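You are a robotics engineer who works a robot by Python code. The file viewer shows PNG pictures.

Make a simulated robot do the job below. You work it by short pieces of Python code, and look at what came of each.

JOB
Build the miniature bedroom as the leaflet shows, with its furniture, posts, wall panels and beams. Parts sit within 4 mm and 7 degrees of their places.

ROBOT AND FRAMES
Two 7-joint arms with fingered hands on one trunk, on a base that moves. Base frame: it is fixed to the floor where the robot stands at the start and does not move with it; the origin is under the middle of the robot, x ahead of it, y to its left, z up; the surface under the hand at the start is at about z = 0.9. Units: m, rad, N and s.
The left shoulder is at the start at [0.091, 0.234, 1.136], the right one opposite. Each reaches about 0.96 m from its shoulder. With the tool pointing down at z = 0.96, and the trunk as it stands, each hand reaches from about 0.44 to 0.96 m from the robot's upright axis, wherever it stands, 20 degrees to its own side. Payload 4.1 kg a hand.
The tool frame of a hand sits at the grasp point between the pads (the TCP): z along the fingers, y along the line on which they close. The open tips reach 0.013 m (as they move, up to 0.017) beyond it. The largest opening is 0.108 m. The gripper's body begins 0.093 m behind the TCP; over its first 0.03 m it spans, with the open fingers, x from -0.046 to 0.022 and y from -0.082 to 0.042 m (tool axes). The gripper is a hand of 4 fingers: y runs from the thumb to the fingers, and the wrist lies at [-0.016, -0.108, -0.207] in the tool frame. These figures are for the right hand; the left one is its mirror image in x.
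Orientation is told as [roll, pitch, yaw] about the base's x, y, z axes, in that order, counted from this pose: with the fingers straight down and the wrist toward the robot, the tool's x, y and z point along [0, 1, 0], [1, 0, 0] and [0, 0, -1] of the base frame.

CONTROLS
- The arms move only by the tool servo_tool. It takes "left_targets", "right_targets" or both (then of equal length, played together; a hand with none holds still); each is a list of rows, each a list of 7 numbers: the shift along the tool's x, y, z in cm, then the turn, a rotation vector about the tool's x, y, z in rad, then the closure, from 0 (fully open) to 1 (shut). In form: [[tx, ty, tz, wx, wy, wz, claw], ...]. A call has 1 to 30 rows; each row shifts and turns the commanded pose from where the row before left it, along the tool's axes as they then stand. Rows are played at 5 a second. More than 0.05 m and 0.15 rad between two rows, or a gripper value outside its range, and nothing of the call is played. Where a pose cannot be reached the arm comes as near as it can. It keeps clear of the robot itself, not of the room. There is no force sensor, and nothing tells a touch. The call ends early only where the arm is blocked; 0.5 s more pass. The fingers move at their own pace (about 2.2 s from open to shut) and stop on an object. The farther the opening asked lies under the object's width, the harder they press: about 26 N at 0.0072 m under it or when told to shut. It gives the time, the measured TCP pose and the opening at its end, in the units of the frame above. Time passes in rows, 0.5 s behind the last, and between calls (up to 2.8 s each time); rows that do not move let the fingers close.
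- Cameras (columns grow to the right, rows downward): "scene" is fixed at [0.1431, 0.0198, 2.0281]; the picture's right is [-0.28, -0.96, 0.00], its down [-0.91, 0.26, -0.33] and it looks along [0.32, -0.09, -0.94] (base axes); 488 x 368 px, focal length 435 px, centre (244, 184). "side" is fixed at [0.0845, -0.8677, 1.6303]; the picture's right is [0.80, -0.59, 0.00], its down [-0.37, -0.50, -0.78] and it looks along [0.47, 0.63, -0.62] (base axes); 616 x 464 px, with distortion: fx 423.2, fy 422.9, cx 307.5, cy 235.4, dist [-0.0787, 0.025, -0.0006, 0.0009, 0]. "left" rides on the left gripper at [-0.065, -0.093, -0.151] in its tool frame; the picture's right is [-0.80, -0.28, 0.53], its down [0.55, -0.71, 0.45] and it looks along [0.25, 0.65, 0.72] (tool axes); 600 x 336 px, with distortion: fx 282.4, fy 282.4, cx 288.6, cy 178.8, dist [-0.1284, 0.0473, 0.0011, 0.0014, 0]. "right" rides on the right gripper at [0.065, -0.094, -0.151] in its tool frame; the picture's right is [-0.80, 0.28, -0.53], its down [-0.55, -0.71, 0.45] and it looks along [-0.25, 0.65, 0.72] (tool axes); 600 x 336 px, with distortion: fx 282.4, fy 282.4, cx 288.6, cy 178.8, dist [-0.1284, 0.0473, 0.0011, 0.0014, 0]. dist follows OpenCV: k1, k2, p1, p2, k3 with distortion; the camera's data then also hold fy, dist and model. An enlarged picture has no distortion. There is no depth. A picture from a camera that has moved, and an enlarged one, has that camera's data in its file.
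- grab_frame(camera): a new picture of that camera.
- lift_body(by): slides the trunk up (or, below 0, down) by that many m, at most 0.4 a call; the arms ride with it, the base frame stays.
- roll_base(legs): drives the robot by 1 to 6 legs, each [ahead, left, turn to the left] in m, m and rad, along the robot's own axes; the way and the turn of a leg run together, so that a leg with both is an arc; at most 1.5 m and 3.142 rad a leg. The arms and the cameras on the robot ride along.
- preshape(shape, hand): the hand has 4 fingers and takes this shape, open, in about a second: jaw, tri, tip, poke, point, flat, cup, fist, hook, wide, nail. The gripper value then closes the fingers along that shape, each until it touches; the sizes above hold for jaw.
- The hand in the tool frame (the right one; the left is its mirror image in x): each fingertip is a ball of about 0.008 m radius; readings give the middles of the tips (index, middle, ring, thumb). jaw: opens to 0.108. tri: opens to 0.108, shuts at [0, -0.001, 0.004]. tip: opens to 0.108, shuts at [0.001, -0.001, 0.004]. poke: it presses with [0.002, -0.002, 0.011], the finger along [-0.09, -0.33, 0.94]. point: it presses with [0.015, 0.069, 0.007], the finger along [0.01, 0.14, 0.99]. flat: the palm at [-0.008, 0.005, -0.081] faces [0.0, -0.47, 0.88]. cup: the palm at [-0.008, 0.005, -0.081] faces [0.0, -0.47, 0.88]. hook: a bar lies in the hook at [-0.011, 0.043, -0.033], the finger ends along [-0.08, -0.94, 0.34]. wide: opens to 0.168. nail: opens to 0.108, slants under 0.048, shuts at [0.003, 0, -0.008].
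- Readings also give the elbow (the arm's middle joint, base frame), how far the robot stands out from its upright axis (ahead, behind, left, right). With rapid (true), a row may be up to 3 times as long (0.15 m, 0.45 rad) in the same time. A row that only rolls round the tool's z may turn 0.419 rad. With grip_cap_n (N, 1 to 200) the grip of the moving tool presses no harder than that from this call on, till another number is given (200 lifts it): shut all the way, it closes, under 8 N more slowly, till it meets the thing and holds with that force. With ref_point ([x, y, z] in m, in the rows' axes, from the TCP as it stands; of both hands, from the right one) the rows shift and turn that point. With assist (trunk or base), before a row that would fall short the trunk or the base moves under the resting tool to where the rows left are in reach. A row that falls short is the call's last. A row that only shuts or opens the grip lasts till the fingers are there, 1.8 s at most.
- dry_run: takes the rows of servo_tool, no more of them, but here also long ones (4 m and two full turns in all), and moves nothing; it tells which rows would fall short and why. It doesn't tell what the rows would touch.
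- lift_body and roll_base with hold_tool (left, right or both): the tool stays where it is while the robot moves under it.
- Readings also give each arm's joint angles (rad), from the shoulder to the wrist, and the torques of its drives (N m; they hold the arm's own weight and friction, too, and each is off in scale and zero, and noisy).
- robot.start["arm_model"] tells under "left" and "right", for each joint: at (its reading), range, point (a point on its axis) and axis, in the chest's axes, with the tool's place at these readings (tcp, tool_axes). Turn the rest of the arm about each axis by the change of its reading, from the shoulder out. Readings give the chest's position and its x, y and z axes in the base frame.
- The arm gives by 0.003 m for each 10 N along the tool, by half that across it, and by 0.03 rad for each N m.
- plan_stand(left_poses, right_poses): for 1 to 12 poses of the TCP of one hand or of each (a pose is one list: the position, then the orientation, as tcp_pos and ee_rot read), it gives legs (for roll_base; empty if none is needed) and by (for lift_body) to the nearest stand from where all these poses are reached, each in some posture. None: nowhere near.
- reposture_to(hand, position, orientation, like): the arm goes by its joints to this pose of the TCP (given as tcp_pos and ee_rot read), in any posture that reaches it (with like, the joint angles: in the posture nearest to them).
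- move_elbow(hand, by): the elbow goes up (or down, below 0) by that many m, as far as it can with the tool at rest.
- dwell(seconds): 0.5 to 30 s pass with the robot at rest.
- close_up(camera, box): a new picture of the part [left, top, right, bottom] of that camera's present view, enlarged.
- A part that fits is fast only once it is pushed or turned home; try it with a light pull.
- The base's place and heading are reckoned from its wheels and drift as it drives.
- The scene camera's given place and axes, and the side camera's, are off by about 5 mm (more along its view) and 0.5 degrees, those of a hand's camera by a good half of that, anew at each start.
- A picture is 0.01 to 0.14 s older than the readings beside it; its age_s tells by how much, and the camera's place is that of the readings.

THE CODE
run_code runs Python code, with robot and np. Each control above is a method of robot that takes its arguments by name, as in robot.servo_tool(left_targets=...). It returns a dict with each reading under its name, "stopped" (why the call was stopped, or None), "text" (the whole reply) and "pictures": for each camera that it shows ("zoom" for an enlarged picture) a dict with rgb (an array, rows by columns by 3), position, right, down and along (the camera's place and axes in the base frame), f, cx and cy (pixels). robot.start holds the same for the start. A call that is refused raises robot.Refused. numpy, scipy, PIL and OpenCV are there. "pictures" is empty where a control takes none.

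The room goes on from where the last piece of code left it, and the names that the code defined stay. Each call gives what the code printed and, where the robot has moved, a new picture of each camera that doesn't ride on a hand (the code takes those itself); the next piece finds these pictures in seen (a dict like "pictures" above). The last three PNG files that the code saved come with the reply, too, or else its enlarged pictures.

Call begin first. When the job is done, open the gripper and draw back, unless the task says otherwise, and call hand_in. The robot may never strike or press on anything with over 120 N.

Request:
begin()

```text
The code runs in /workdir/runs/start0.
time_s: 0.0
left_tcp_pos: [0.5489, 0.2565, 1.1553]
left_ee_rot: [-0.001, 0.002, 0.001]
left_gripper_width: 0.1075
left_shape: jaw
left_fingertips: [[-0.0085, 0.0602, 0.0039], [0.01, 0.0618, 0.0047], [0.0283, 0.0621, -0.0002], [0.007, -0.0611, 0.0016]]
left_joint angles: [1.405, 1.335, -0.649, 1.897, -1.707, 1.691, -2.292]
left_joint torques: [15.69, 4.73, 8.94, -1.58, 0.06, -0.48, 0.02]
left_elbow: [0.306, 0.5424, 1.2179]
right_tcp_pos: [0.6025, -0.2994, 1.1966]
right_ee_rot: [0.001, 0.001, 0.0]
right_gripper_width: 0.1079
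right_shape: jaw
right_fingertips: [[0.0097, 0.061, 0.0038], [-0.0106, 0.062, 0.0039], [-0.0284, 0.0622, -0.0003], [-0.0066, -0.0609, 0.0023]]
right_joint angles: [1.421, 1.281, -0.592, 1.635, -1.765, 1.73, -2.527]
right_joint torques: [18.35, 7.85, 7.51, -0.46, 0.53, -0.72, 0.15]
right_elbow: [0.321, -0.5329, 1.2182]
trunk travel left (down, up): [-0.625, 0.315]
robot x, y, heading: [0.0, -0.0009, 0.001]
stands out: [0.685, 0.289, 0.62, 0.611]
chest position: [0.0058, -0.0001, 1.1189]
chest axes: [[1.0, 0.0, -0.0039], [0.0, 1.0, 0.0001], [0.0039, -0.0001, 1.0]]
at 0 s; pictures: scene, side
```

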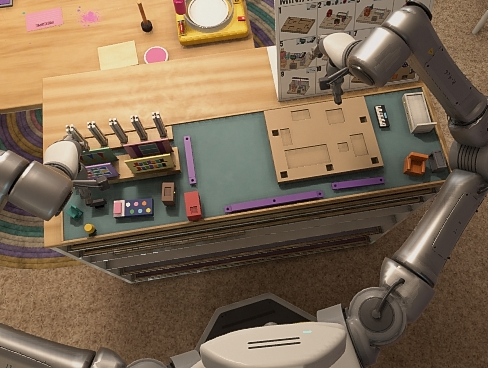

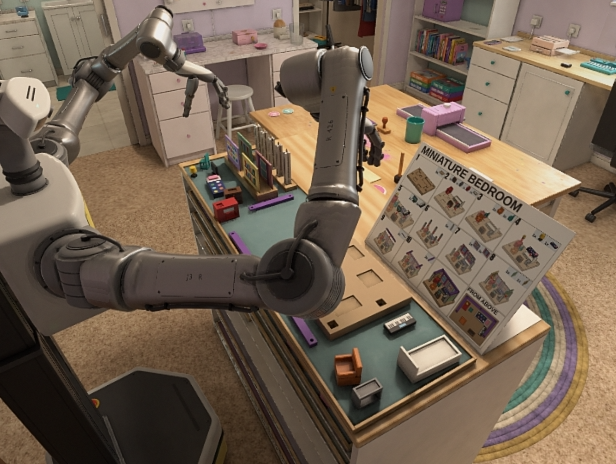

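```python
import numpy as np, cv2
from PIL import Image
print(robot.start.keys())
print(robot.start['arm_model'])
r=robot.close_up(camera='side',box=[360,130,580,360])
print(r['text']); print({k:(v.shape if hasattr(v,'shape') else v) for k,v in r['pictures']['zoom'].items()})
Image.fromarray(r['pictures']['zoom']['rgb']).save('a.png')
r=robot.grab_frame(camera='right')
print(r['text'])
Image.fromarray(r['pictures']['right']['rgb']).save('b.png')
r=robot.grab_frame(camera='left')
Image.fromarray(r['pictures']['left']['rgb']).save('c.png')
```

```text
dict_keys(['stopped', 'text', 'time_s', 'left_tcp_pos', 'left_ee_rot', 'left_gripper_width', 'left_shape', 'left_fingertips', 'left_joint angles', 'left_joint torques', 'left_elbow', 'right_tcp_pos', 'right_ee_rot', 'right_gripper_width', 'right_shape', 'right_fingertips', 'right_joint angles', 'right_joint torques', 'right_elbow', 'trunk travel left (down, up)', 'robot x, y, heading', 'stands out', 'chest position', 'chest axes', 'pictures', 'arm_model'])
{'left': {'at': [1.40482, 1.33483, -0.64874, 1.89665, -1.70658, 1.69192, -2.29074], 'range': [[-1.15192, 2.96706], [-0.40143, 2.56563], [-2.56563, 2.56563], [0.03491, 2.51327], [-2.86234, 2.86234], [-2.00713, 2.00713], [-3.00197, 3.00197]], 'point': [[0.0656, 0.1657, 0.0005], [0.087, 0.234, 0.018], [0.1448, 0.3312, 0.0381], [0.2998, 0.5422, 0.1034], [0.3685, 0.4836, 0.1667], [0.4299, 0.2731, 0.2477], [0.4633, 0.2731, 0.204]], 'axis': [[0.0012, -0.9554, -0.2954], [0.1615, -0.2914, 0.9429], [-0.503, -0.8463, -0.1754], [0.579, -0.1793, -0.7953], [-0.4469, 0.7462, -0.4935], [0.5973, 0.6595, 0.4563], [-0.6071, 0.0, 0.7947]], 'slides': [False, False, False, False, False, False, False], 'tcp': [0.5395, 0.2569, 0.0415], 'tool_axes': [[-0.0001, 1.0, -0.0001], [1.0, 0.0001, 0.0066],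 [0.0066, -0.0001, -1.0]]}, 'right': {'at': [1.41983, 1.28142, -0.59219, 1.63485, -1.76418, 1.72945, -2.52706], 'range': [[-1.15192, 2.96706], [-0.40143, 2.56563], [-2.56563, 2.56563], [0.03491, 2.51327], [-2.86234, 2.86234], [-2.00713, 2.00713], [-3.00197, 3.00197]], 'point': [[0.0656, -0.1656, 0.0006], [0.0871, -0.2337, 0.0183], [0.1501, -0.3278, 0.0376], [0.3156, -0.5309, 0.1024], [0.3916, -0.4954, 0.174], [0.484, -0.3143, 0.2894], [0.5173, -0.3143, 0.2457]], 'axis': [[-0.0012, -0.9553, 0.2956], [-0.1467, -0.2922, -0.945], [0.5489, -0.8188, 0.168], [-0.6009, -0.2468, 0.7603], [0.5448, 0.5696, 0.6155], [-0.4586, 0.8168, -0.35], [0.6071, 0.0004, -0.7946]], 'slides': [False, False, False, False, False, False, False], 'tcp': [0.5935, -0.298, 0.0831], 'tool_axes': [[-0.0006, 1.0, 0.0001], [1.0, 0.0006, 0.0067], [0.0067, 0.0001, -1.0]]}}
1.94 times; it has an f, cx and cy of its own
{'position': (3,), 'right': (3,), 'down': (3,), 'along': (3,), 'f': 821.2, 'cx': -16.6, 'cy': 211.1, 'age_s': 0.104, 'rgb': (462, 616, 3)}
taken
at 0 s; pictures: a.png, b.png, c.png
```

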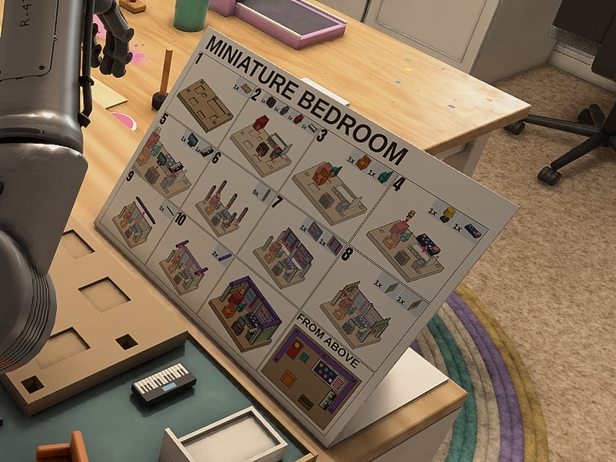

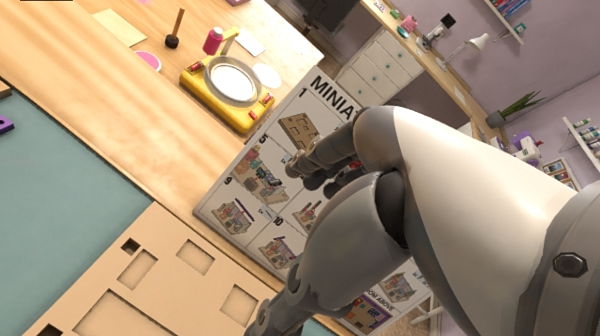

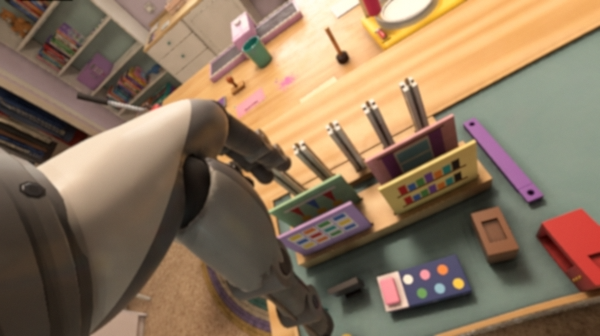

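```python
def zoom(cam,box,name=None):
    r=robot.close_up(camera=cam,box=box)
    p=r['pictures']['zoom']
    if name: Image.fromarray(p['rgb']).save(name)
    return p
zoom('side',[395,155,495,230],'a.png')
zoom('side',[465,185,565,260],'b.png')
zoom('side',[365,195,465,270],'c.png')
```

```text
at 0 s; pictures: a.png, b.png, c.png
```

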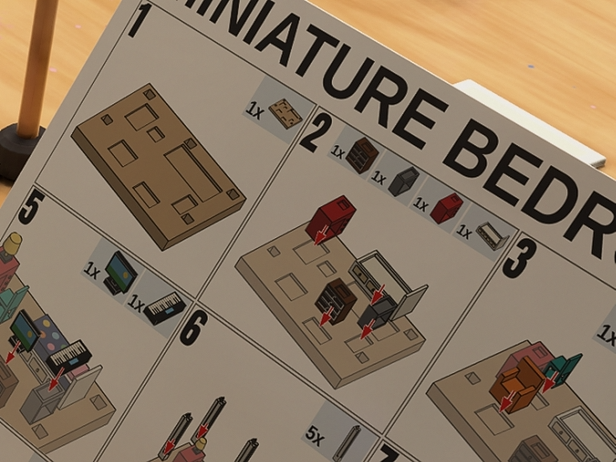

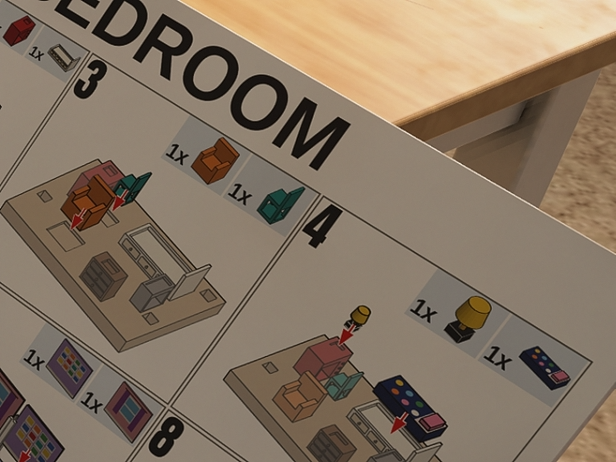

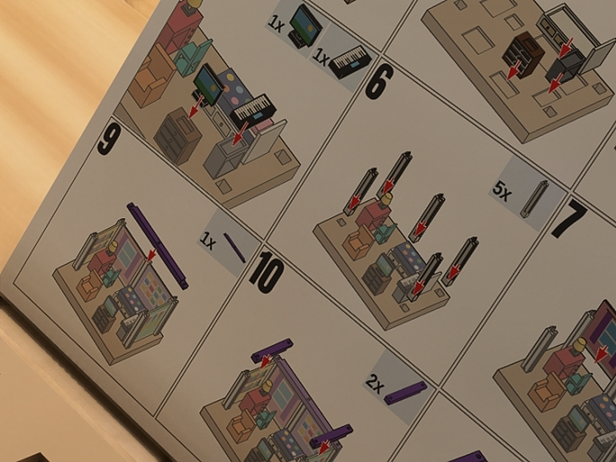

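```python
zoom('side',[435,225,535,300],'a.png')
zoom('side',[410,265,510,340],'b.png')
zoom('side',[365,225,465,300],'c.png')
```

```text
at 0 s; pictures: a.png, b.png, c.png
```

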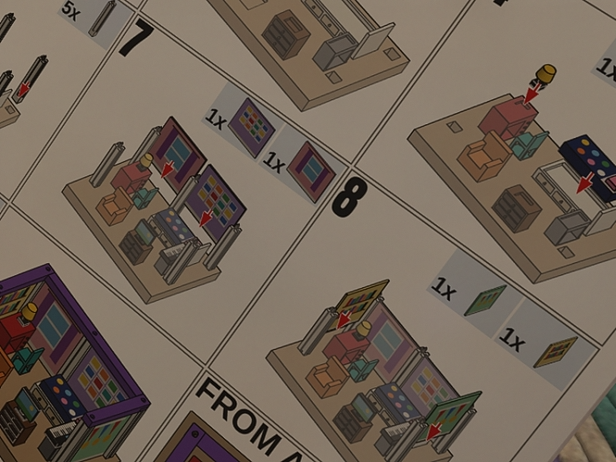

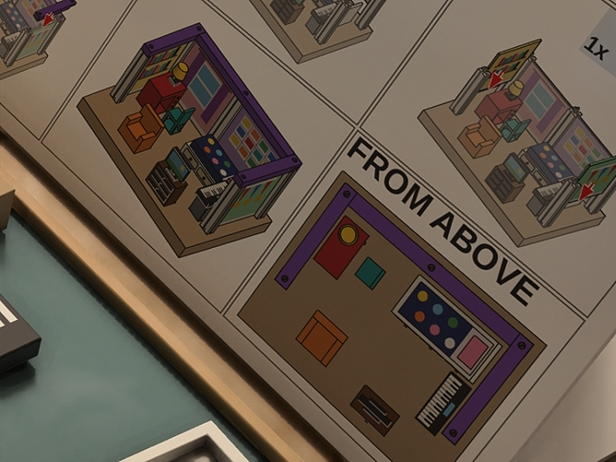

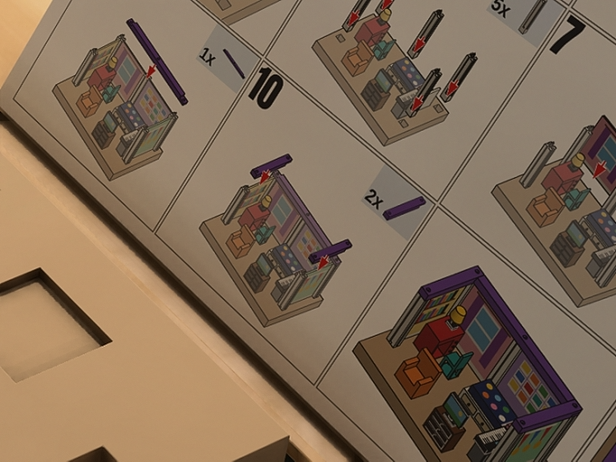

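```python
zoom('scene',[50,100,220,250],'a.png')
zoom('scene',[250,80,400,200],'b.png')
zoom('scene',[340,80,460,200],'c.png')
for k,v in robot.start['pictures'].items():
    print(k,{a:b for a,b in v.items() if a!='rgb'})
```

```text
scene {'position': array([0.1431, 0.0198, 2.0281]), 'right': array([-0.2776, -0.9607,  0.    ]), 'down': array([-0.9053,  0.2616, -0.3347]), 'along': array([ 0.3215, -0.0929, -0.9423]), 'f': 435.3, 'cx': 244.0, 'cy': 184.0, 'age_s': 0.078}
right {'position': array([ 0.5098, -0.2337,  1.348 ]), 'right': array([ 0.2848, -0.7981,  0.531 ]), 'down': array([-0.7062, -0.5492, -0.4468]), 'along': array([ 0.6482, -0.2478, -0.72  ]), 'f': 282.4, 'cx': 288.6, 'cy': 178.8, 'fy': 282.4, 'dist': array([-0.1284,  0.0473,  0.0011,  0.0014,  0.    ]), 'model': 'radial', 'age_s': 0.049}
left {'position': array([0.4558, 0.1912, 1.3065]), 'right': array([-0.2842, -0.7979, -0.5316]), 'down': array([-0.706 ,  0.5493, -0.4471]), 'along': array([ 0.6487,  0.2483, -0.7194]), 'f': 282.4, 'cx': 288.6, 'cy': 178.8, 'fy': 282.4, 'dist': array([-0.1284,  0.0473,  0.0011,  0.0014,  0.    ]), 'model': 'radial', 'age_s': 0.047}
side {'position': array([ 0.0845, -0.8677,  1.6303]), 'right': array([ 0.8044, -0.5941,  0.    ]), 'down': array([-0.3692, -0.4999, -0.7835]), 'along': array([ 0.4654,  0.6302, -0.6214]), 'f': 423.2, 'cx': 307.5, 'cy': 235.4, 'fy': 422.9, 'dist': array([-0.0787,  0.025 , -0.0006,  0.0009,  0.    ]), 'model': 'radial', 'age_s': 0.104}
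at 0 s; pictures: a.png, b.png, c.png
```

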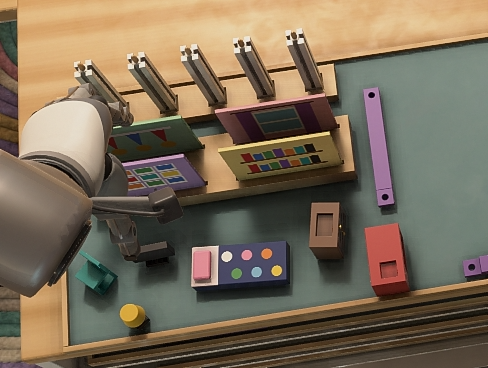

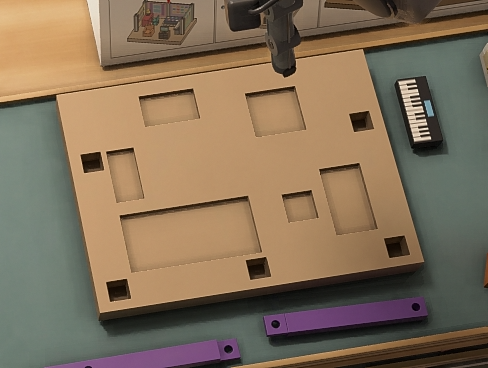

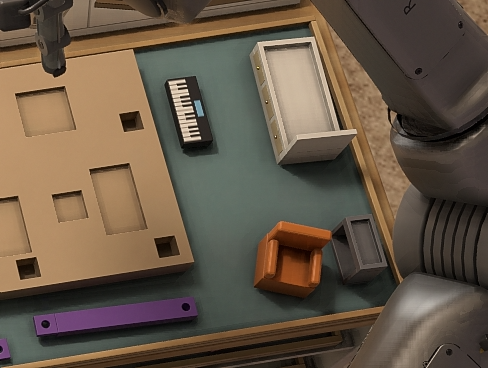

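```python
import time, os
print(os.listdir('.'), os.cpu_count())
from scipy.spatial.transform import Rotation as Rot
R0=np.array([[0,1,0],[1,0,0],[0,0,-1.]]).T
def rpy2R(rpy): return Rot.from_euler('xyz',rpy).as_matrix()@R0
def R2rpy(R): return Rot.from_matrix(R@R0.T).as_euler('xyz')
def ray(p,uv):
    uv=np.array(uv,float).reshape(-1,2)
    if 'dist' in p and p['dist'] is not None:
        K=np.array([[p['f'],0,p['cx']],[0,p.get('fy',p['f']),p['cy']],[0,0,1]])
        n=cv2.undistortPointsIter(uv.reshape(-1,1,2),K,np.array(p['dist']),None,None,(3,100,1e-9)).reshape(-1,2)
    else:
        n=(uv-[p['cx'],p['cy']])/p['f']
    d=n[:,:1]*p['right']+n[:,1:]*p['down']+p['along']
    return d/np.linalg.norm(d,axis=1,keepdims=True)
def onz(p,uv,z):
    d=ray(p,uv); t=(z-p['position'][2])/d[:,2]
    return (p['position']+d*t[:,None]).squeeze()
def proj(p,X):
    X=np.array(X,float).reshape(-1,3)-p['position']
    x=X@p['right'];y=X@p['down'];z=X@p['along']
    x=x/z;y=y/z
    if 'dist' in p and p['dist'] is not None:
        k1,k2,p1,p2,k3=p['dist']; r2=x*x+y*y; f=1+k1*r2+k2*r2*r2+k3*r2**3
        x,y=x*f+2*p1*x*y+p2*(r2+2*x*x), y*f+p1*(r2+2*y*y)+2*p2*x*y
    return np.stack([x*p['f']+p['cx'],y*p.get('fy',p['f'])+p['cy']],1).squeeze()
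def tri(obs):
    A=np.zeros((3,3));b=np.zeros(3);L=[]
    for p,uv in obs:
        d=ray(p,uv)[0];M=np.eye(3)-np.outer(d,d);A+=M;b+=M@p['position'];L.append((M,p['position']))
    X=np.linalg.solve(A,b)
    return X,[round(float(np.linalg.norm(M@(X-c)))*1000,2) for M,c in L]
np.set_printoptions(precision=4,suppress=True,linewidth=150)
sc=robot.start['pictures']['scene'];sd=robot.start['pictures']['side']
for n,uv in dict(plateNL=(281,182),plateNR=(385,164),plateFL=(263,111),plateFR=(365,96),trayNL=(65,243),trayNR=(440,179),trayFR=(420,87),leafL=(278,101),tabNL=(44,247),tabFL=(43,77)).items():
    print(n,onz(sc,uv,0.9),onz(sc,uv,0.93))
```

```text
['now.json', '.link', '.new', 'a.png', '.mark', 'c.png', '.shown', 'printed.txt', 'pics', 'b.png'] 2
plateNL [ 0.5053 -0.191   0.9   ] [ 0.4957 -0.1854  0.93  ]
plateNR [ 0.4756 -0.4866  0.9   ] [ 0.4667 -0.4731  0.93  ]
plateFL [ 0.7302 -0.2077  0.9   ] [ 0.7146 -0.2016  0.93  ]
plateFR [ 0.6943 -0.5127  0.9   ] [ 0.6796 -0.4985  0.93  ]
trayNL [0.5005 0.4054 0.9   ] [0.491  0.3952 0.93  ]
trayNR [ 0.3918 -0.6155  0.9   ] [ 0.3852 -0.5986  0.93  ]
trayFR [ 0.6774 -0.6818  0.9   ] [ 0.6632 -0.6631  0.93  ]
leafL [ 0.7498 -0.2599  0.9   ] [ 0.7336 -0.2525  0.93  ]
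tabNL [0.5052 0.4597 0.9   ] [0.4956 0.448  0.93  ]
tabFL [1.0248 0.3955 0.9   ] [1.0014 0.3855 0.93  ]
at 0 s; pictures: none, as the robot has not moved
```

```python
S={'r':robot.start}
CL={'left':0.0,'right':0.0}
def upd(r):
    if 'left_tcp_pos' in r: S['r']=r
    return r
def pose(h):
    r=S['r']; return np.array(r[h+'_tcp_pos'],float),rpy2R(r[h+'_ee_rot'])
CMD={h:pose(h) for h in ('left','right')}
def mkrows(p0,R0_,p1,R1,claw,step=0.03,astep=0.12,nmin=1,claw0=None):
    rv=Rot.from_matrix(R0_.T@R1).as_rotvec()
    n=int(max(nmin,np.ceil(np.linalg.norm(p1-p0)/step-1e-9),np.ceil(np.linalg.norm(rv)/astep-1e-9)))
    rows=[];R=R0_.copy()
    for i in range(n):
        t=R.T@(p1-p0)/n*100
        c=claw if claw0 is None else claw0+(claw-claw0)*(i+1)/n
        rows.append([float(x) for x in (*t,*(rv/n),c)])
        R=R@Rot.from_rotvec(rv/n).as_matrix()
    return rows
def applyrows(p,R,rows):
    for w in rows:
        p=p+R@np.array(w[:3])/100; R=R@Rot.from_rotvec(w[3:6]).as_matrix()
    return p,R
def err(h):
    p,R=pose(h);pc,Rc=CMD[h]
    return (p-pc)*1000,np.degrees(Rot.from_matrix(R@Rc.T).as_rotvec())
def play(h,rows,verbose=True,**kw):
    for i in range(0,len(rows),30):
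        ch=rows[i:i+30]
        r=upd(robot.servo_tool(**{h+'_targets':ch},**kw))
        CMD[h]=applyrows(*CMD[h],ch); CL[h]=ch[-1][6]
        if r['stopped']:
            print('STOPPED',r['stopped']); CMD[h]=pose(h); break
    if verbose:
        e,a=err(h)
        print(h,'tcp',np.array(r[h+'_tcp_pos']),'rpy',np.array(r[h+'_ee_rot']),'w',r[h+'_gripper_width'],'err mm',e.round(1),'deg',a.round(2))
    return r
def move(h,p=None,R=None,claw=None,step=0.03,astep=0.12,nmin=1,verbose=True,**kw):
    p0,R0_=CMD[h]
    p=p0 if p is None else np.array(p,float); R=R0_ if R is None else R
    claw=CL[h] if claw is None else claw
    return play(h,mkrows(p0,R0_,p,R,claw,step,astep,nmin),verbose,**kw)
def dry(h,p,R):
    p0,R0_=CMD[h]
    rows=mkrows(p0,R0_,np.array(p,float),R,CL[h],0.05,0.15)
    if len(rows)>30: rows=mkrows(p0,R0_,np.array(p,float),R,CL[h],9,9,30)
    return robot.dry_run(**{h+'_targets':rows})
print(dry('left',[0.5,0.55,1.25],rpy2R([0,0,0.5]))['text'])
r=move('left',[0.5,0.55,1.25],rpy2R([0,0,0.5]))
print(r['text']); print(r['pictures'].keys())
```

```text
every row is in reach
left fingertips at the last pose, as now bent (base frame): [[0.556, 0.571, 1.247], [0.548, 0.589, 1.247], [0.54, 0.604, 1.251], [0.442, 0.527, 1.249]]
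left tcp [0.4974 0.5494 1.251 ] rpy [ 0.    -0.003  0.501] w 0.1075 err mm [-2.6 -0.6  1. ] deg [ 0.08 -0.15  0.06]
time_s: 3.3
left_tcp_pos: [0.4974, 0.5494, 1.251]
left_ee_rot: [0.0, -0.003, 0.501]
left_gripper_width: 0.1075
left_shape: jaw
left_fingertips: [[-0.0085, 0.0602, 0.0039], [0.01, 0.0618, 0.0047], [0.0283, 0.0621, -0.0002], [0.007, -0.0611, 0.0016]]
left_joint angles: [1.29, 1.806, -0.562, 1.499, -1.674, 1.73, -2.611]
left_joint torques: [10.62, 5.29, 8.35, -0.87, 0.15, -0.56, 0.05]
left_elbow: [0.1387, 0.5943, 1.2608]
right_tcp_pos: [0.6032, -0.2959, 1.1961]
right_ee_rot: [0.001, 0.001, 0.0]
right_gripper_width: 0.1079
right_shape: jaw
right_fingertips: [[0.0097, 0.061, 0.0038], [-0.0106, 0.062, 0.0039], [-0.0284, 0.0622, -0.0003], [-0.0066, -0.0609, 0.0023]]
right_joint angles: [1.421, 1.279, -0.593, 1.63, -1.765, 1.73, -2.529]
right_joint torques: [18.48, 7.92, 7.55, -1.06, 0.57, -0.81, 0.14]
right_elbow: [0.3229, -0.5282, 1.2193]
left joints allow a turn about the tool's z of: [0.349, -0.524]
trunk travel left (down, up): [-0.625, 0.315]
robot x, y, heading: [0.0, -0.0009, 0.001]
stands out: [0.685, 0.289, 0.663, 0.61]
chest position: [0.0032, 0.0014, 1.1194]
chest axes: [[1.0, 0.0, -0.0032], [0.0, 1.0, -0.0007], [0.0032, 0.0007, 1.0]]
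dict_keys([])
at 3 s; pictures: scene, side
```

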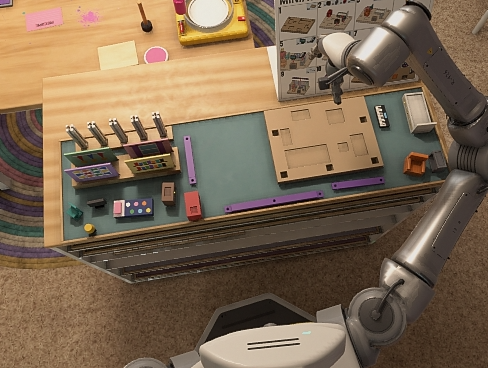

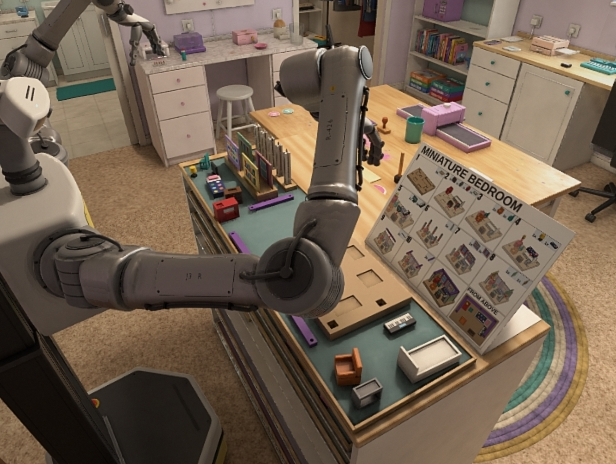

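```python
Z={}
Z['sc_posts']=zoom('scene',[58,112,138,172],'a.png')
Z['sc_posts2']=zoom('scene',[110,108,190,168],'b.png')
Z['sc_small']=zoom('scene',[60,182,140,242],'c.png')
```

```text
at 3 s; pictures: a.png, b.png, c.png
```

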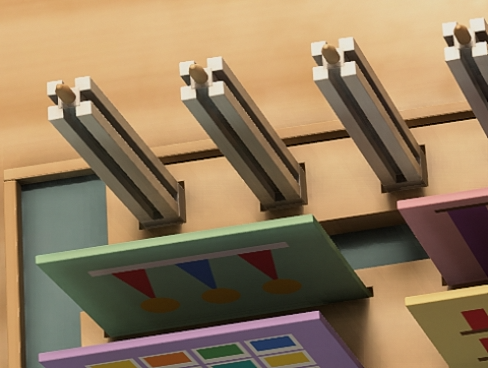

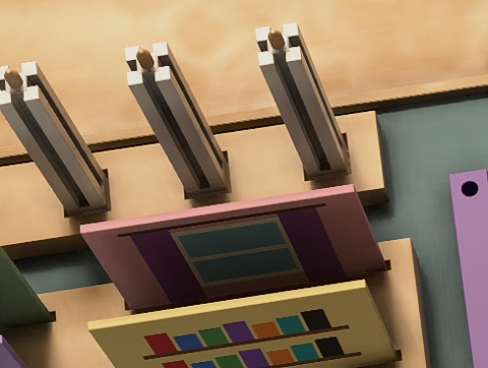

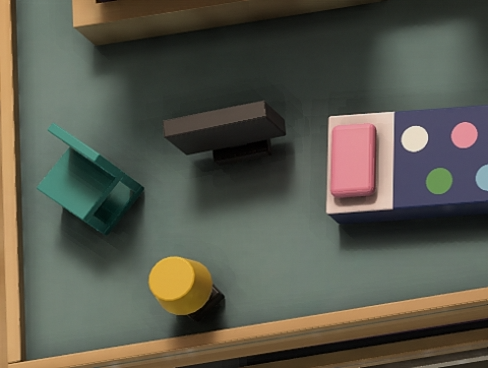

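```python
Z['sd_posts']=zoom('side',[210,120,310,200],'a.png')
Z['sd_small']=zoom('side',[180,145,280,225],'b.png')
Z['sc_mid']=zoom('scene',[135,165,215,225],'c.png')
```

```text
at 3 s; pictures: a.png, b.png, c.png
```

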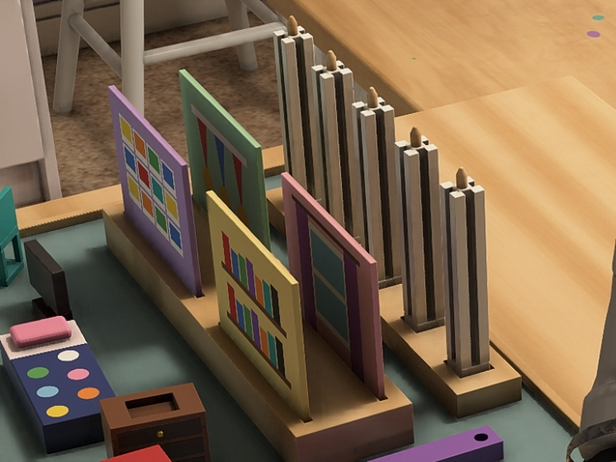

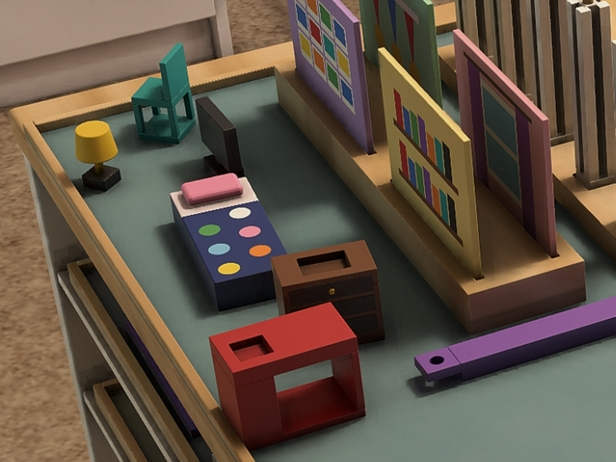

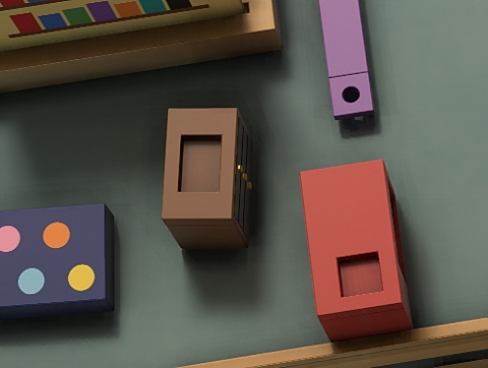

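```python
Z['sd_r1']=zoom('side',[320,340,420,415],'a.png')
Z['sd_r2']=zoom('side',[375,305,475,385],'b.png')
Z['sd_r3']=zoom('side',[290,265,400,350],'c.png')
```

```text
at 3 s; pictures: a.png, b.png, c.png
```

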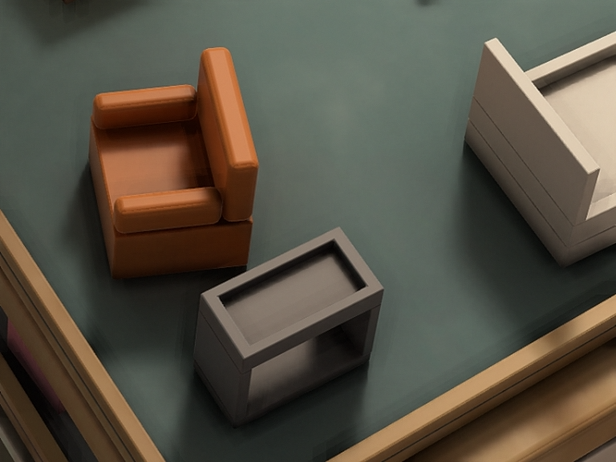

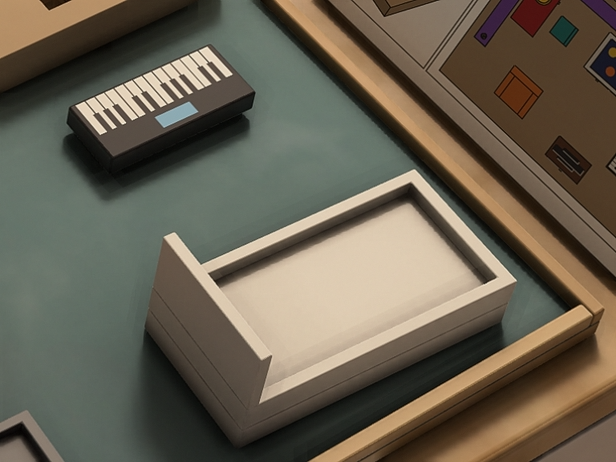

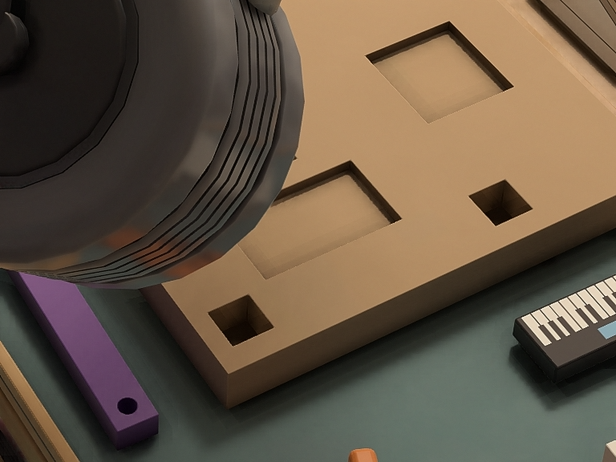

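```python
tiles=[]
for x0 in range(360,570,85):
    for y0 in range(135,350,62):
        tiles.append(zoom('side',[x0,y0,x0+100,y0+75]))
pz=zoom('side',[360,130,580,360])
cor=np.array([[209,25],[519,205],[330,447],[93,224]],float)
D=ray(pz,cor)
# parallelogram: t0 d0 + t2 d2 = t1 d1 + t3 d3
A=np.stack([D[0],-D[1],D[2],-D[3]],1); t=np.linalg.svd(A)[2][-1]; t=t/t[0]
P=D*t[:,None]; s=(0.905-pz['position'][2])/P[2,2]; P=pz['position']+P*s
print(P, np.linalg.norm(P[1]-P[0]),np.linalg.norm(P[3]-P[0]),np.degrees(np.arccos((P[1]-P[0])@(P[3]-P[0])/np.linalg.norm(P[1]-P[0])/np.linalg.norm(P[3]-P[0]))))
LEAF=P.copy()
W=2400;H=int(W*np.linalg.norm(P[3]-P[0])/np.linalg.norm(P[1]-P[0]))
uu,vv=np.meshgrid(np.linspace(0,1,W),np.linspace(0,1,H))
X=P[0]+uu[...,None]*(P[1]-P[0])+vv[...,None]*(P[3]-P[0])
acc=np.zeros((H,W,3),np.float32);wt=np.zeros((H,W),np.float32)
for p in tiles:
    uv=proj(p,X.reshape(-1,3)).reshape(H,W,2).astype(np.float32)
    h,w=p['rgb'].shape[:2]
    m=np.clip(np.minimum(np.minimum(uv[...,0],w-1-uv[...,0]),np.minimum(uv[...,1],h-1-uv[...,1])),0,30)
    acc+=cv2.remap(p['rgb'],uv[...,0],uv[...,1],cv2.INTER_CUBIC)*m[...,None];wt+=m
leaf=(255*np.clip(acc/np.maximum(wt,1e-6)[...,None]/170,0,1)**0.8).astype(np.uint8)
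print(H,W)
Image.fromarray(leaf[int(H*.1):int(H*.42),W//4-20:]).save('a.png')
Image.fromarray(leaf[int(H*.38):int(H*.72)]).resize((1800,int(H*.34*.75))).save('b.png')
Image.fromarray(leaf[int(H*.68):,W//2-20:]).save('c.png')
```

```text
Traceback (most recent call last):
  File "code10", line 5, in <module>
    tiles.append(zoom('side',[x0,y0,x0+100,y0+75]))
                 ~~~~^^^^^^^^^^^^^^^^^^^^^^^^^^^^^
  File "code2", line 3, in zoom
    r=robot.close_up(camera=cam,box=box)
Refused: 630 is not a number from 0 to 616
at 3 s; pictures: 031_zoom.png, 032_zoom.png, 033_zoom.png
```

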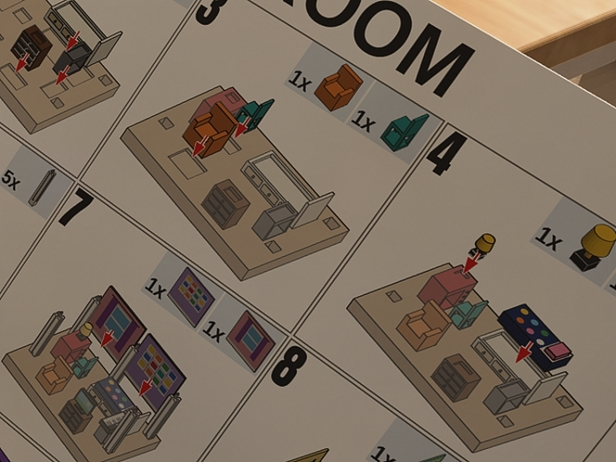

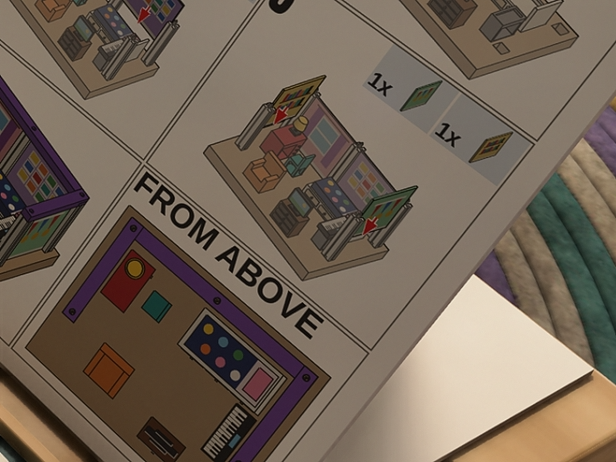

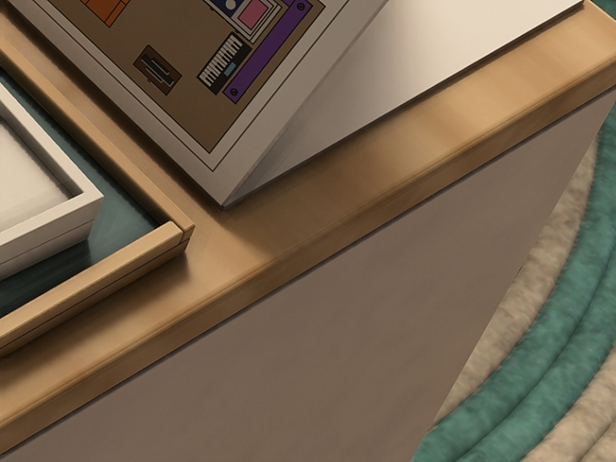

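```python
for y0 in range(170,300,62): tiles.append(zoom('side',[500,y0,600,y0+75]))
pz=zoom('side',[360,130,580,360])
cor=np.array([[209,25],[519,205],[330,447],[93,224]],float)
D=ray(pz,cor)
A=np.stack([D[0],-D[1],D[2],-D[3]],1); t=np.linalg.svd(A)[2][-1]; t=t/t[0]
P=D*t[:,None]; s=(0.905-pz['position'][2])/P[2,2]; P=pz['position']+P*s
print(P, np.linalg.norm(P[1]-P[0]),np.linalg.norm(P[3]-P[0]),np.degrees(np.arccos((P[1]-P[0])@(P[3]-P[0])/np.linalg.norm(P[1]-P[0])/np.linalg.norm(P[3]-P[0]))))
LEAF=P.copy()
W=2400;H=int(W*np.linalg.norm(P[3]-P[0])/np.linalg.norm(P[1]-P[0]))
uu,vv=np.meshgrid(np.linspace(0,1,W),np.linspace(0,1,H))
X=P[0]+uu[...,None]*(P[1]-P[0])+vv[...,None]*(P[3]-P[0])
acc=np.zeros((H,W,3),np.float32);wt=np.zeros((H,W),np.float32)
for p in tiles:
    uv=proj(p,X.reshape(-1,3)).reshape(H,W,2).astype(np.float32)
    h,w=p['rgb'].shape[:2]
    m=np.clip(np.minimum(np.minimum(uv[...,0],w-1-uv[...,0]),np.minimum(uv[...,1],h-1-uv[...,1])),0,30)
    acc+=cv2.remap(p['rgb'],uv[...,0],uv[...,1],cv2.INTER_CUBIC)*m[...,None];wt+=m
leaf=(255*np.clip(acc/np.maximum(wt,1e-6)[...,None]/170,0,1)**0.8).astype(np.uint8)
del acc,X,uu,vv
print(H,W)
Image.fromarray(leaf[int(H*.1):int(H*.42),W//4-20:]).save('a.png')
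Image.fromarray(leaf[int(H*.38):int(H*.72)]).resize((1800,int(H*.34*.75))).save('b.png')
Image.fromarray(leaf[int(H*.66):,W//2-20:]).save('c.png')
```

```text
[[ 0.8796 -0.2685  1.172 ]
 [ 0.8369 -0.6809  1.1638]
 [ 0.6833 -0.6656  0.905 ]
 [ 0.726  -0.2532  0.9132]] 0.41469131831963696 0.3013083163243194 88.9122572444993
1743 2400
at 3 s; pictures: a.png, b.png, c.png
```

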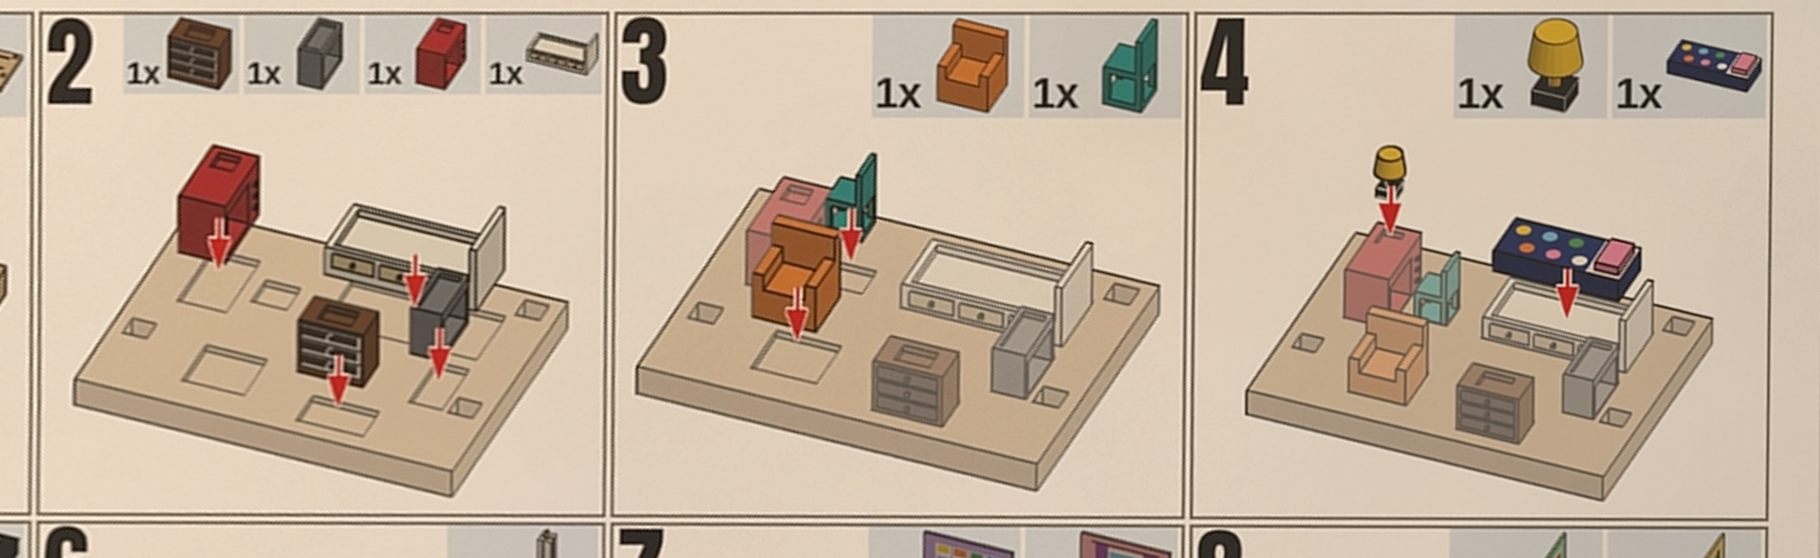

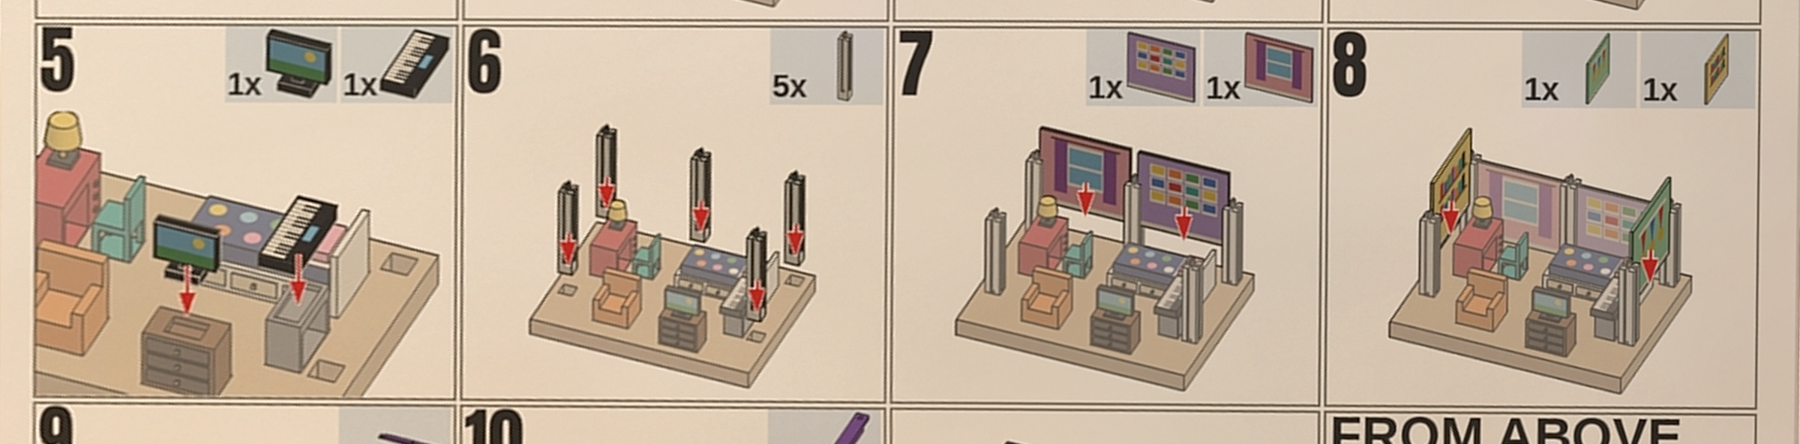

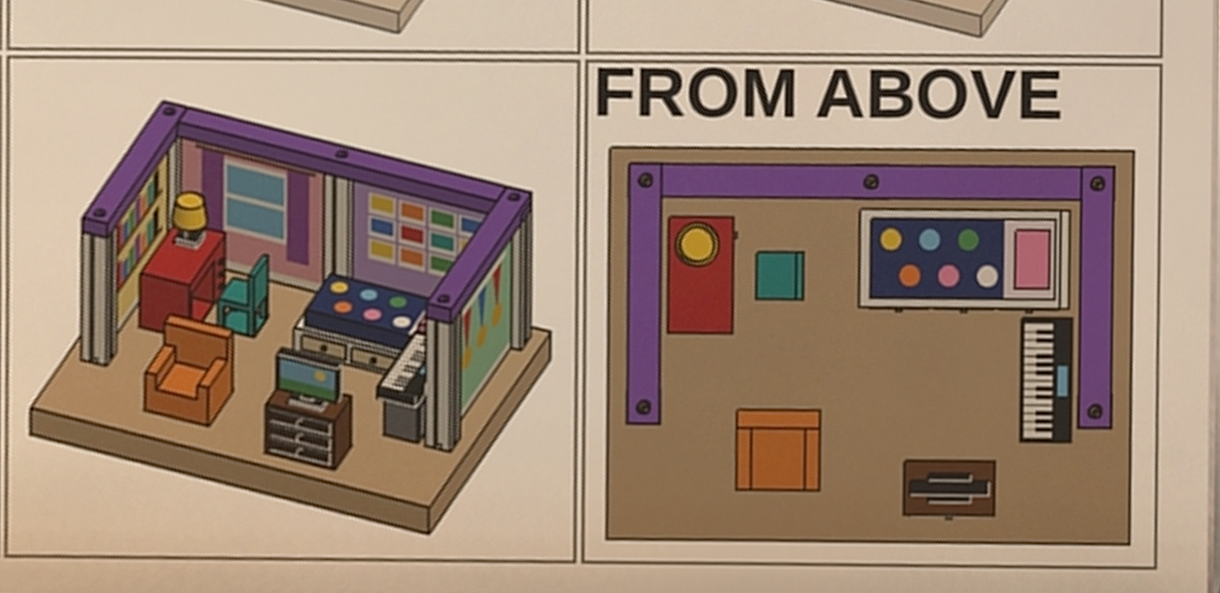

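```python
AM=robot.start['arm_model']
def rodr(a,t):
    x,y,z=a;K=np.array([[0,-z,y],[z,0,-x],[-y,x,0]])
    return np.eye(3)+np.sin(t)*K+(1-np.cos(t))*K@K
ARM={}
for h in AM:
    m=AM[h];ax=np.array(m['axis']);ax/=np.linalg.norm(ax,axis=1,keepdims=True)
    ARM[h]=dict(q0=np.array(m['at']),rng=np.array(m['range']),pt=np.array(m['point']),ax=ax,tcp=np.array(m['tcp']),R=Rot.from_matrix(np.array(m['tool_axes']).T).as_matrix())
def fkc(h,q):
    m=ARM[h];R=np.eye(3);t=np.zeros(3);pts=[];axs=[]
    for i in range(7):
        pts.append(R@m['pt'][i]+t);axs.append(R@m['ax'][i])
        Ri=rodr(m['ax'][i],q[i]-m['q0'][i]);ti=m['pt'][i]-Ri@m['pt'][i]
        t=R@ti+t;R=R@Ri
    return R@m['tcp']+t,R@m['R'],np.array(pts),np.array(axs)
def chest(r=None):
    r=r or S['r'];return np.array(r['chest position']),np.array(r['chest axes']).T
def fk(h,r=None):
    r=r or S['r'];c,C=chest(r);p,R,_,_=fkc(h,np.array(r[h+'_joint angles']));return c+C@p,C@R
for r in (robot.start,S['r']):
    for h in ('left','right'):
        p,R=fk(h,r);print(h,(p-r[h+'_tcp_pos'])*1000,R2rpy(R)-r[h+'_ee_rot'])
def ik(h,p,R,q,ch=None,it=60):
    c,C=ch or chest();pt=C.T@(np.array(p)-c);Rt=C.T@R;m=ARM[h];q=np.array(q,float)
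    lo=m['rng'][:,0]+0.03;hi=m['rng'][:,1]-0.03
    for k in range(it):
        pp,RR,pts,axs=fkc(h,q)
        e=np.r_[pt-pp,0.3*Rot.from_matrix(Rt@RR.T).as_rotvec()]
        if np.linalg.norm(e)<2e-4: return q,True
        J=np.r_[np.cross(axs,pp-pts).T,0.3*axs.T]
        free=np.ones(7,bool)
        for _ in range(3):
            Jf=J*free;dq=Jf.T@np.linalg.solve(Jf@Jf.T+1e-4*np.eye(6),e)
            bad=((q<=lo+1e-6)&(dq<0))|((q>=hi-1e-6)&(dq>0))
            if not bad.any():break
            free&=~bad
        dq*=min(1,0.4/max(1e-9,np.abs(dq).max()));q=np.clip(q+dq,lo,hi)
    return q,False
rs=np.random.RandomState(0)
def ikany(h,p,R,ch=None,n=6):
    m=ARM[h];out=[]
    for k in range(n):
        q=m['q0'] if k==0 else rs.uniform(m['rng'][:,0],m['rng'][:,1])
        q,ok=ik(h,p,R,q,ch,40)
        if ok: out.append(q)
    return out
t0=time.time()
for h in ('right','left'):
  for nm,p in dict(plate=[0.58,-0.34,0.96],mid=[0.6,-0.05,0.93],leftg=[0.55,0.25,0.93]).items():
    print(h,nm,[(y,len(ikany(h,p,rpy2R([0,0,np.radians(y)])))) for y in range(-150,181,30)])
print(time.time()-t0)
```

```text
left [-3.3281  0.2535  3.0605] [ 0.0018 -0.0057 -0.0022]
right [-2.8676  1.4974  3.5946] [-0.0014 -0.005   0.0007]
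left [-5.1221  0.3585  3.6033] [-0.0026 -0.0043 -0.0024]
right [-5.1908 -0.6215  4.8854] [-0.0007 -0.0031  0.0003]
right plate [(-150, 6), (-120, 4), (-90, 5), (-60, 4), (-30, 5), (0, 4), (30, 2), (60, 5), (90, 1), (120, 3), (150, 4), (180, 2)]
right mid [(-150, 1), (-120, 1), (-90, 1), (-60, 3), (-30, 2), (0, 2), (30, 3), (60, 2), (90, 3), (120, 2), (150, 5), (180, 2)]
right leftg [(-150, 0), (-120, 0), (-90, 0), (-60, 6), (-30, 3), (0, 4), (30, 4), (60, 5), (90, 4), (120, 2), (150, 3), (180, 0)]
left plate [(-150, 0), (-120, 0), (-90, 2), (-60, 3), (-30, 3), (0, 1), (30, 0), (60, 0), (90, 0), (120, 0), (150, 0), (180, 0)]
left mid [(-150, 0), (-120, 3), (-90, 1), (-60, 2), (-30, 5), (0, 4), (30, 2), (60, 2), (90, 3), (120, 4), (150, 2), (180, 5)]
left leftg [(-150, 4), (-120, 3), (-90, 4), (-60, 2), (-30, 5), (0, 5), (30, 3), (60, 2), (90, 1), (120, 4), (150, 5), (180, 6)]
9.307495355606079
at 3 s; pictures: none, as the robot has not moved
```

```python
print(dry('right',[0.58,-0.05,1.08],rpy2R([0,0,0]))['text'])
r=move('right',[0.58,-0.05,1.196],rpy2R([0,0,0]))
r=move('right',[0.58,-0.05,1.08],rpy2R([0,0,0]))
print(r['text'])
def grab(cam,name=None):
    p=robot.grab_frame(camera=cam)['pictures'][cam]
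    if name: Image.fromarray(p['rgb']).save(name)
    return p
p=grab('right','a.png')
```

```text
every row is in reach
right fingertips at the last pose, as now bent (base frame): [[0.64, -0.04, 1.076], [0.641, -0.059, 1.076], [0.641, -0.077, 1.08], [0.518, -0.056, 1.078]]
right tcp [ 0.5782 -0.0485  1.196 ] rpy [0.001 0.001 0.   ] w 0.1079 err mm [-1.8  1.5 -0. ] deg [ 0.06  0.06 -0.  ]
right tcp [ 0.5792 -0.0498  1.078 ] rpy [-0.001  0.001  0.   ] w 0.1079 err mm [-0.8  0.2 -2. ] deg [-0.06  0.06  0.  ]
time_s: 7.6
left_tcp_pos: [0.4978, 0.5496, 1.2507]
left_ee_rot: [0.0, -0.003, 0.501]
left_gripper_width: 0.1075
left_shape: jaw
left_fingertips: [[-0.0085, 0.0602, 0.0039], [0.01, 0.0618, 0.0047], [0.0283, 0.0621, -0.0002], [0.007, -0.0611, 0.0016]]
left_joint angles: [1.286, 1.81, -0.564, 1.504, -1.672, 1.728, -2.608]
left_joint torques: [9.5, 6.45, 8.64, -0.8, 0.22, -0.71, 0.05]
left_elbow: [0.1359, 0.5961, 1.2611]
right_tcp_pos: [0.5792, -0.0498, 1.078]
right_ee_rot: [-0.001, 0.001, 0.0]
right_gripper_width: 0.1079
right_shape: jaw
right_fingertips: [[0.0097, 0.061, 0.0038], [-0.0106, 0.062, 0.0039], [-0.0284, 0.0622, -0.0003], [-0.0066, -0.0609, 0.0023]]
right_joint angles: [1.632, 0.855, -1.004, 1.84, -1.911, 1.674, -1.871]
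right_joint torques: [21.86, 6.27, 8.36, -1.12, 0.31, -0.25, 0.15]
right_elbow: [0.4279, -0.3954, 1.2309]
right joints allow a turn about the tool's z of: [5.411, -0.873]
trunk travel left (down, up): [-0.625, 0.315]
robot x, y, heading: [0.0, -0.0009, 0.001]
stands out: [0.66, 0.289, 0.664, 0.461]
chest position: [0.0046, 0.0017, 1.1192]
chest axes: [[1.0, 0.0, -0.0037], [0.0, 1.0, -0.0014], [0.0037, 0.0014, 1.0]]
at 8 s; pictures: scene, side, a.png
```

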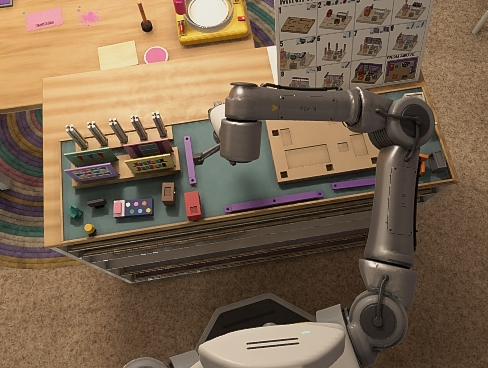

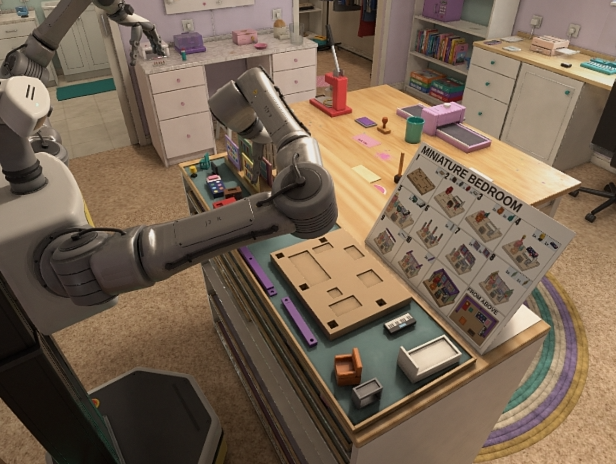

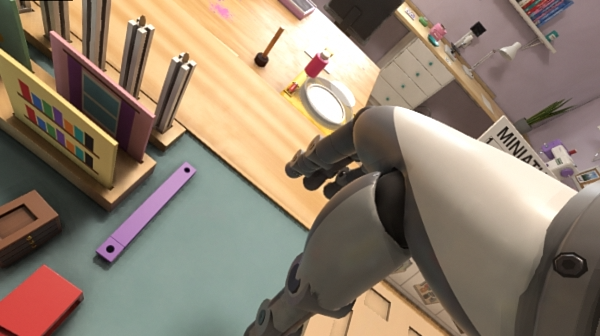

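```python
Z['sd_p1']=zoom('side',[265,230,367,307],'a.png')
Z['sd_p2']=zoom('side',[315,265,417,342],'b.png')
Z['sd_b1']=zoom('side',[228,245,330,350],'c.png')
```

```text
at 8 s; pictures: a.png, b.png, c.png
```

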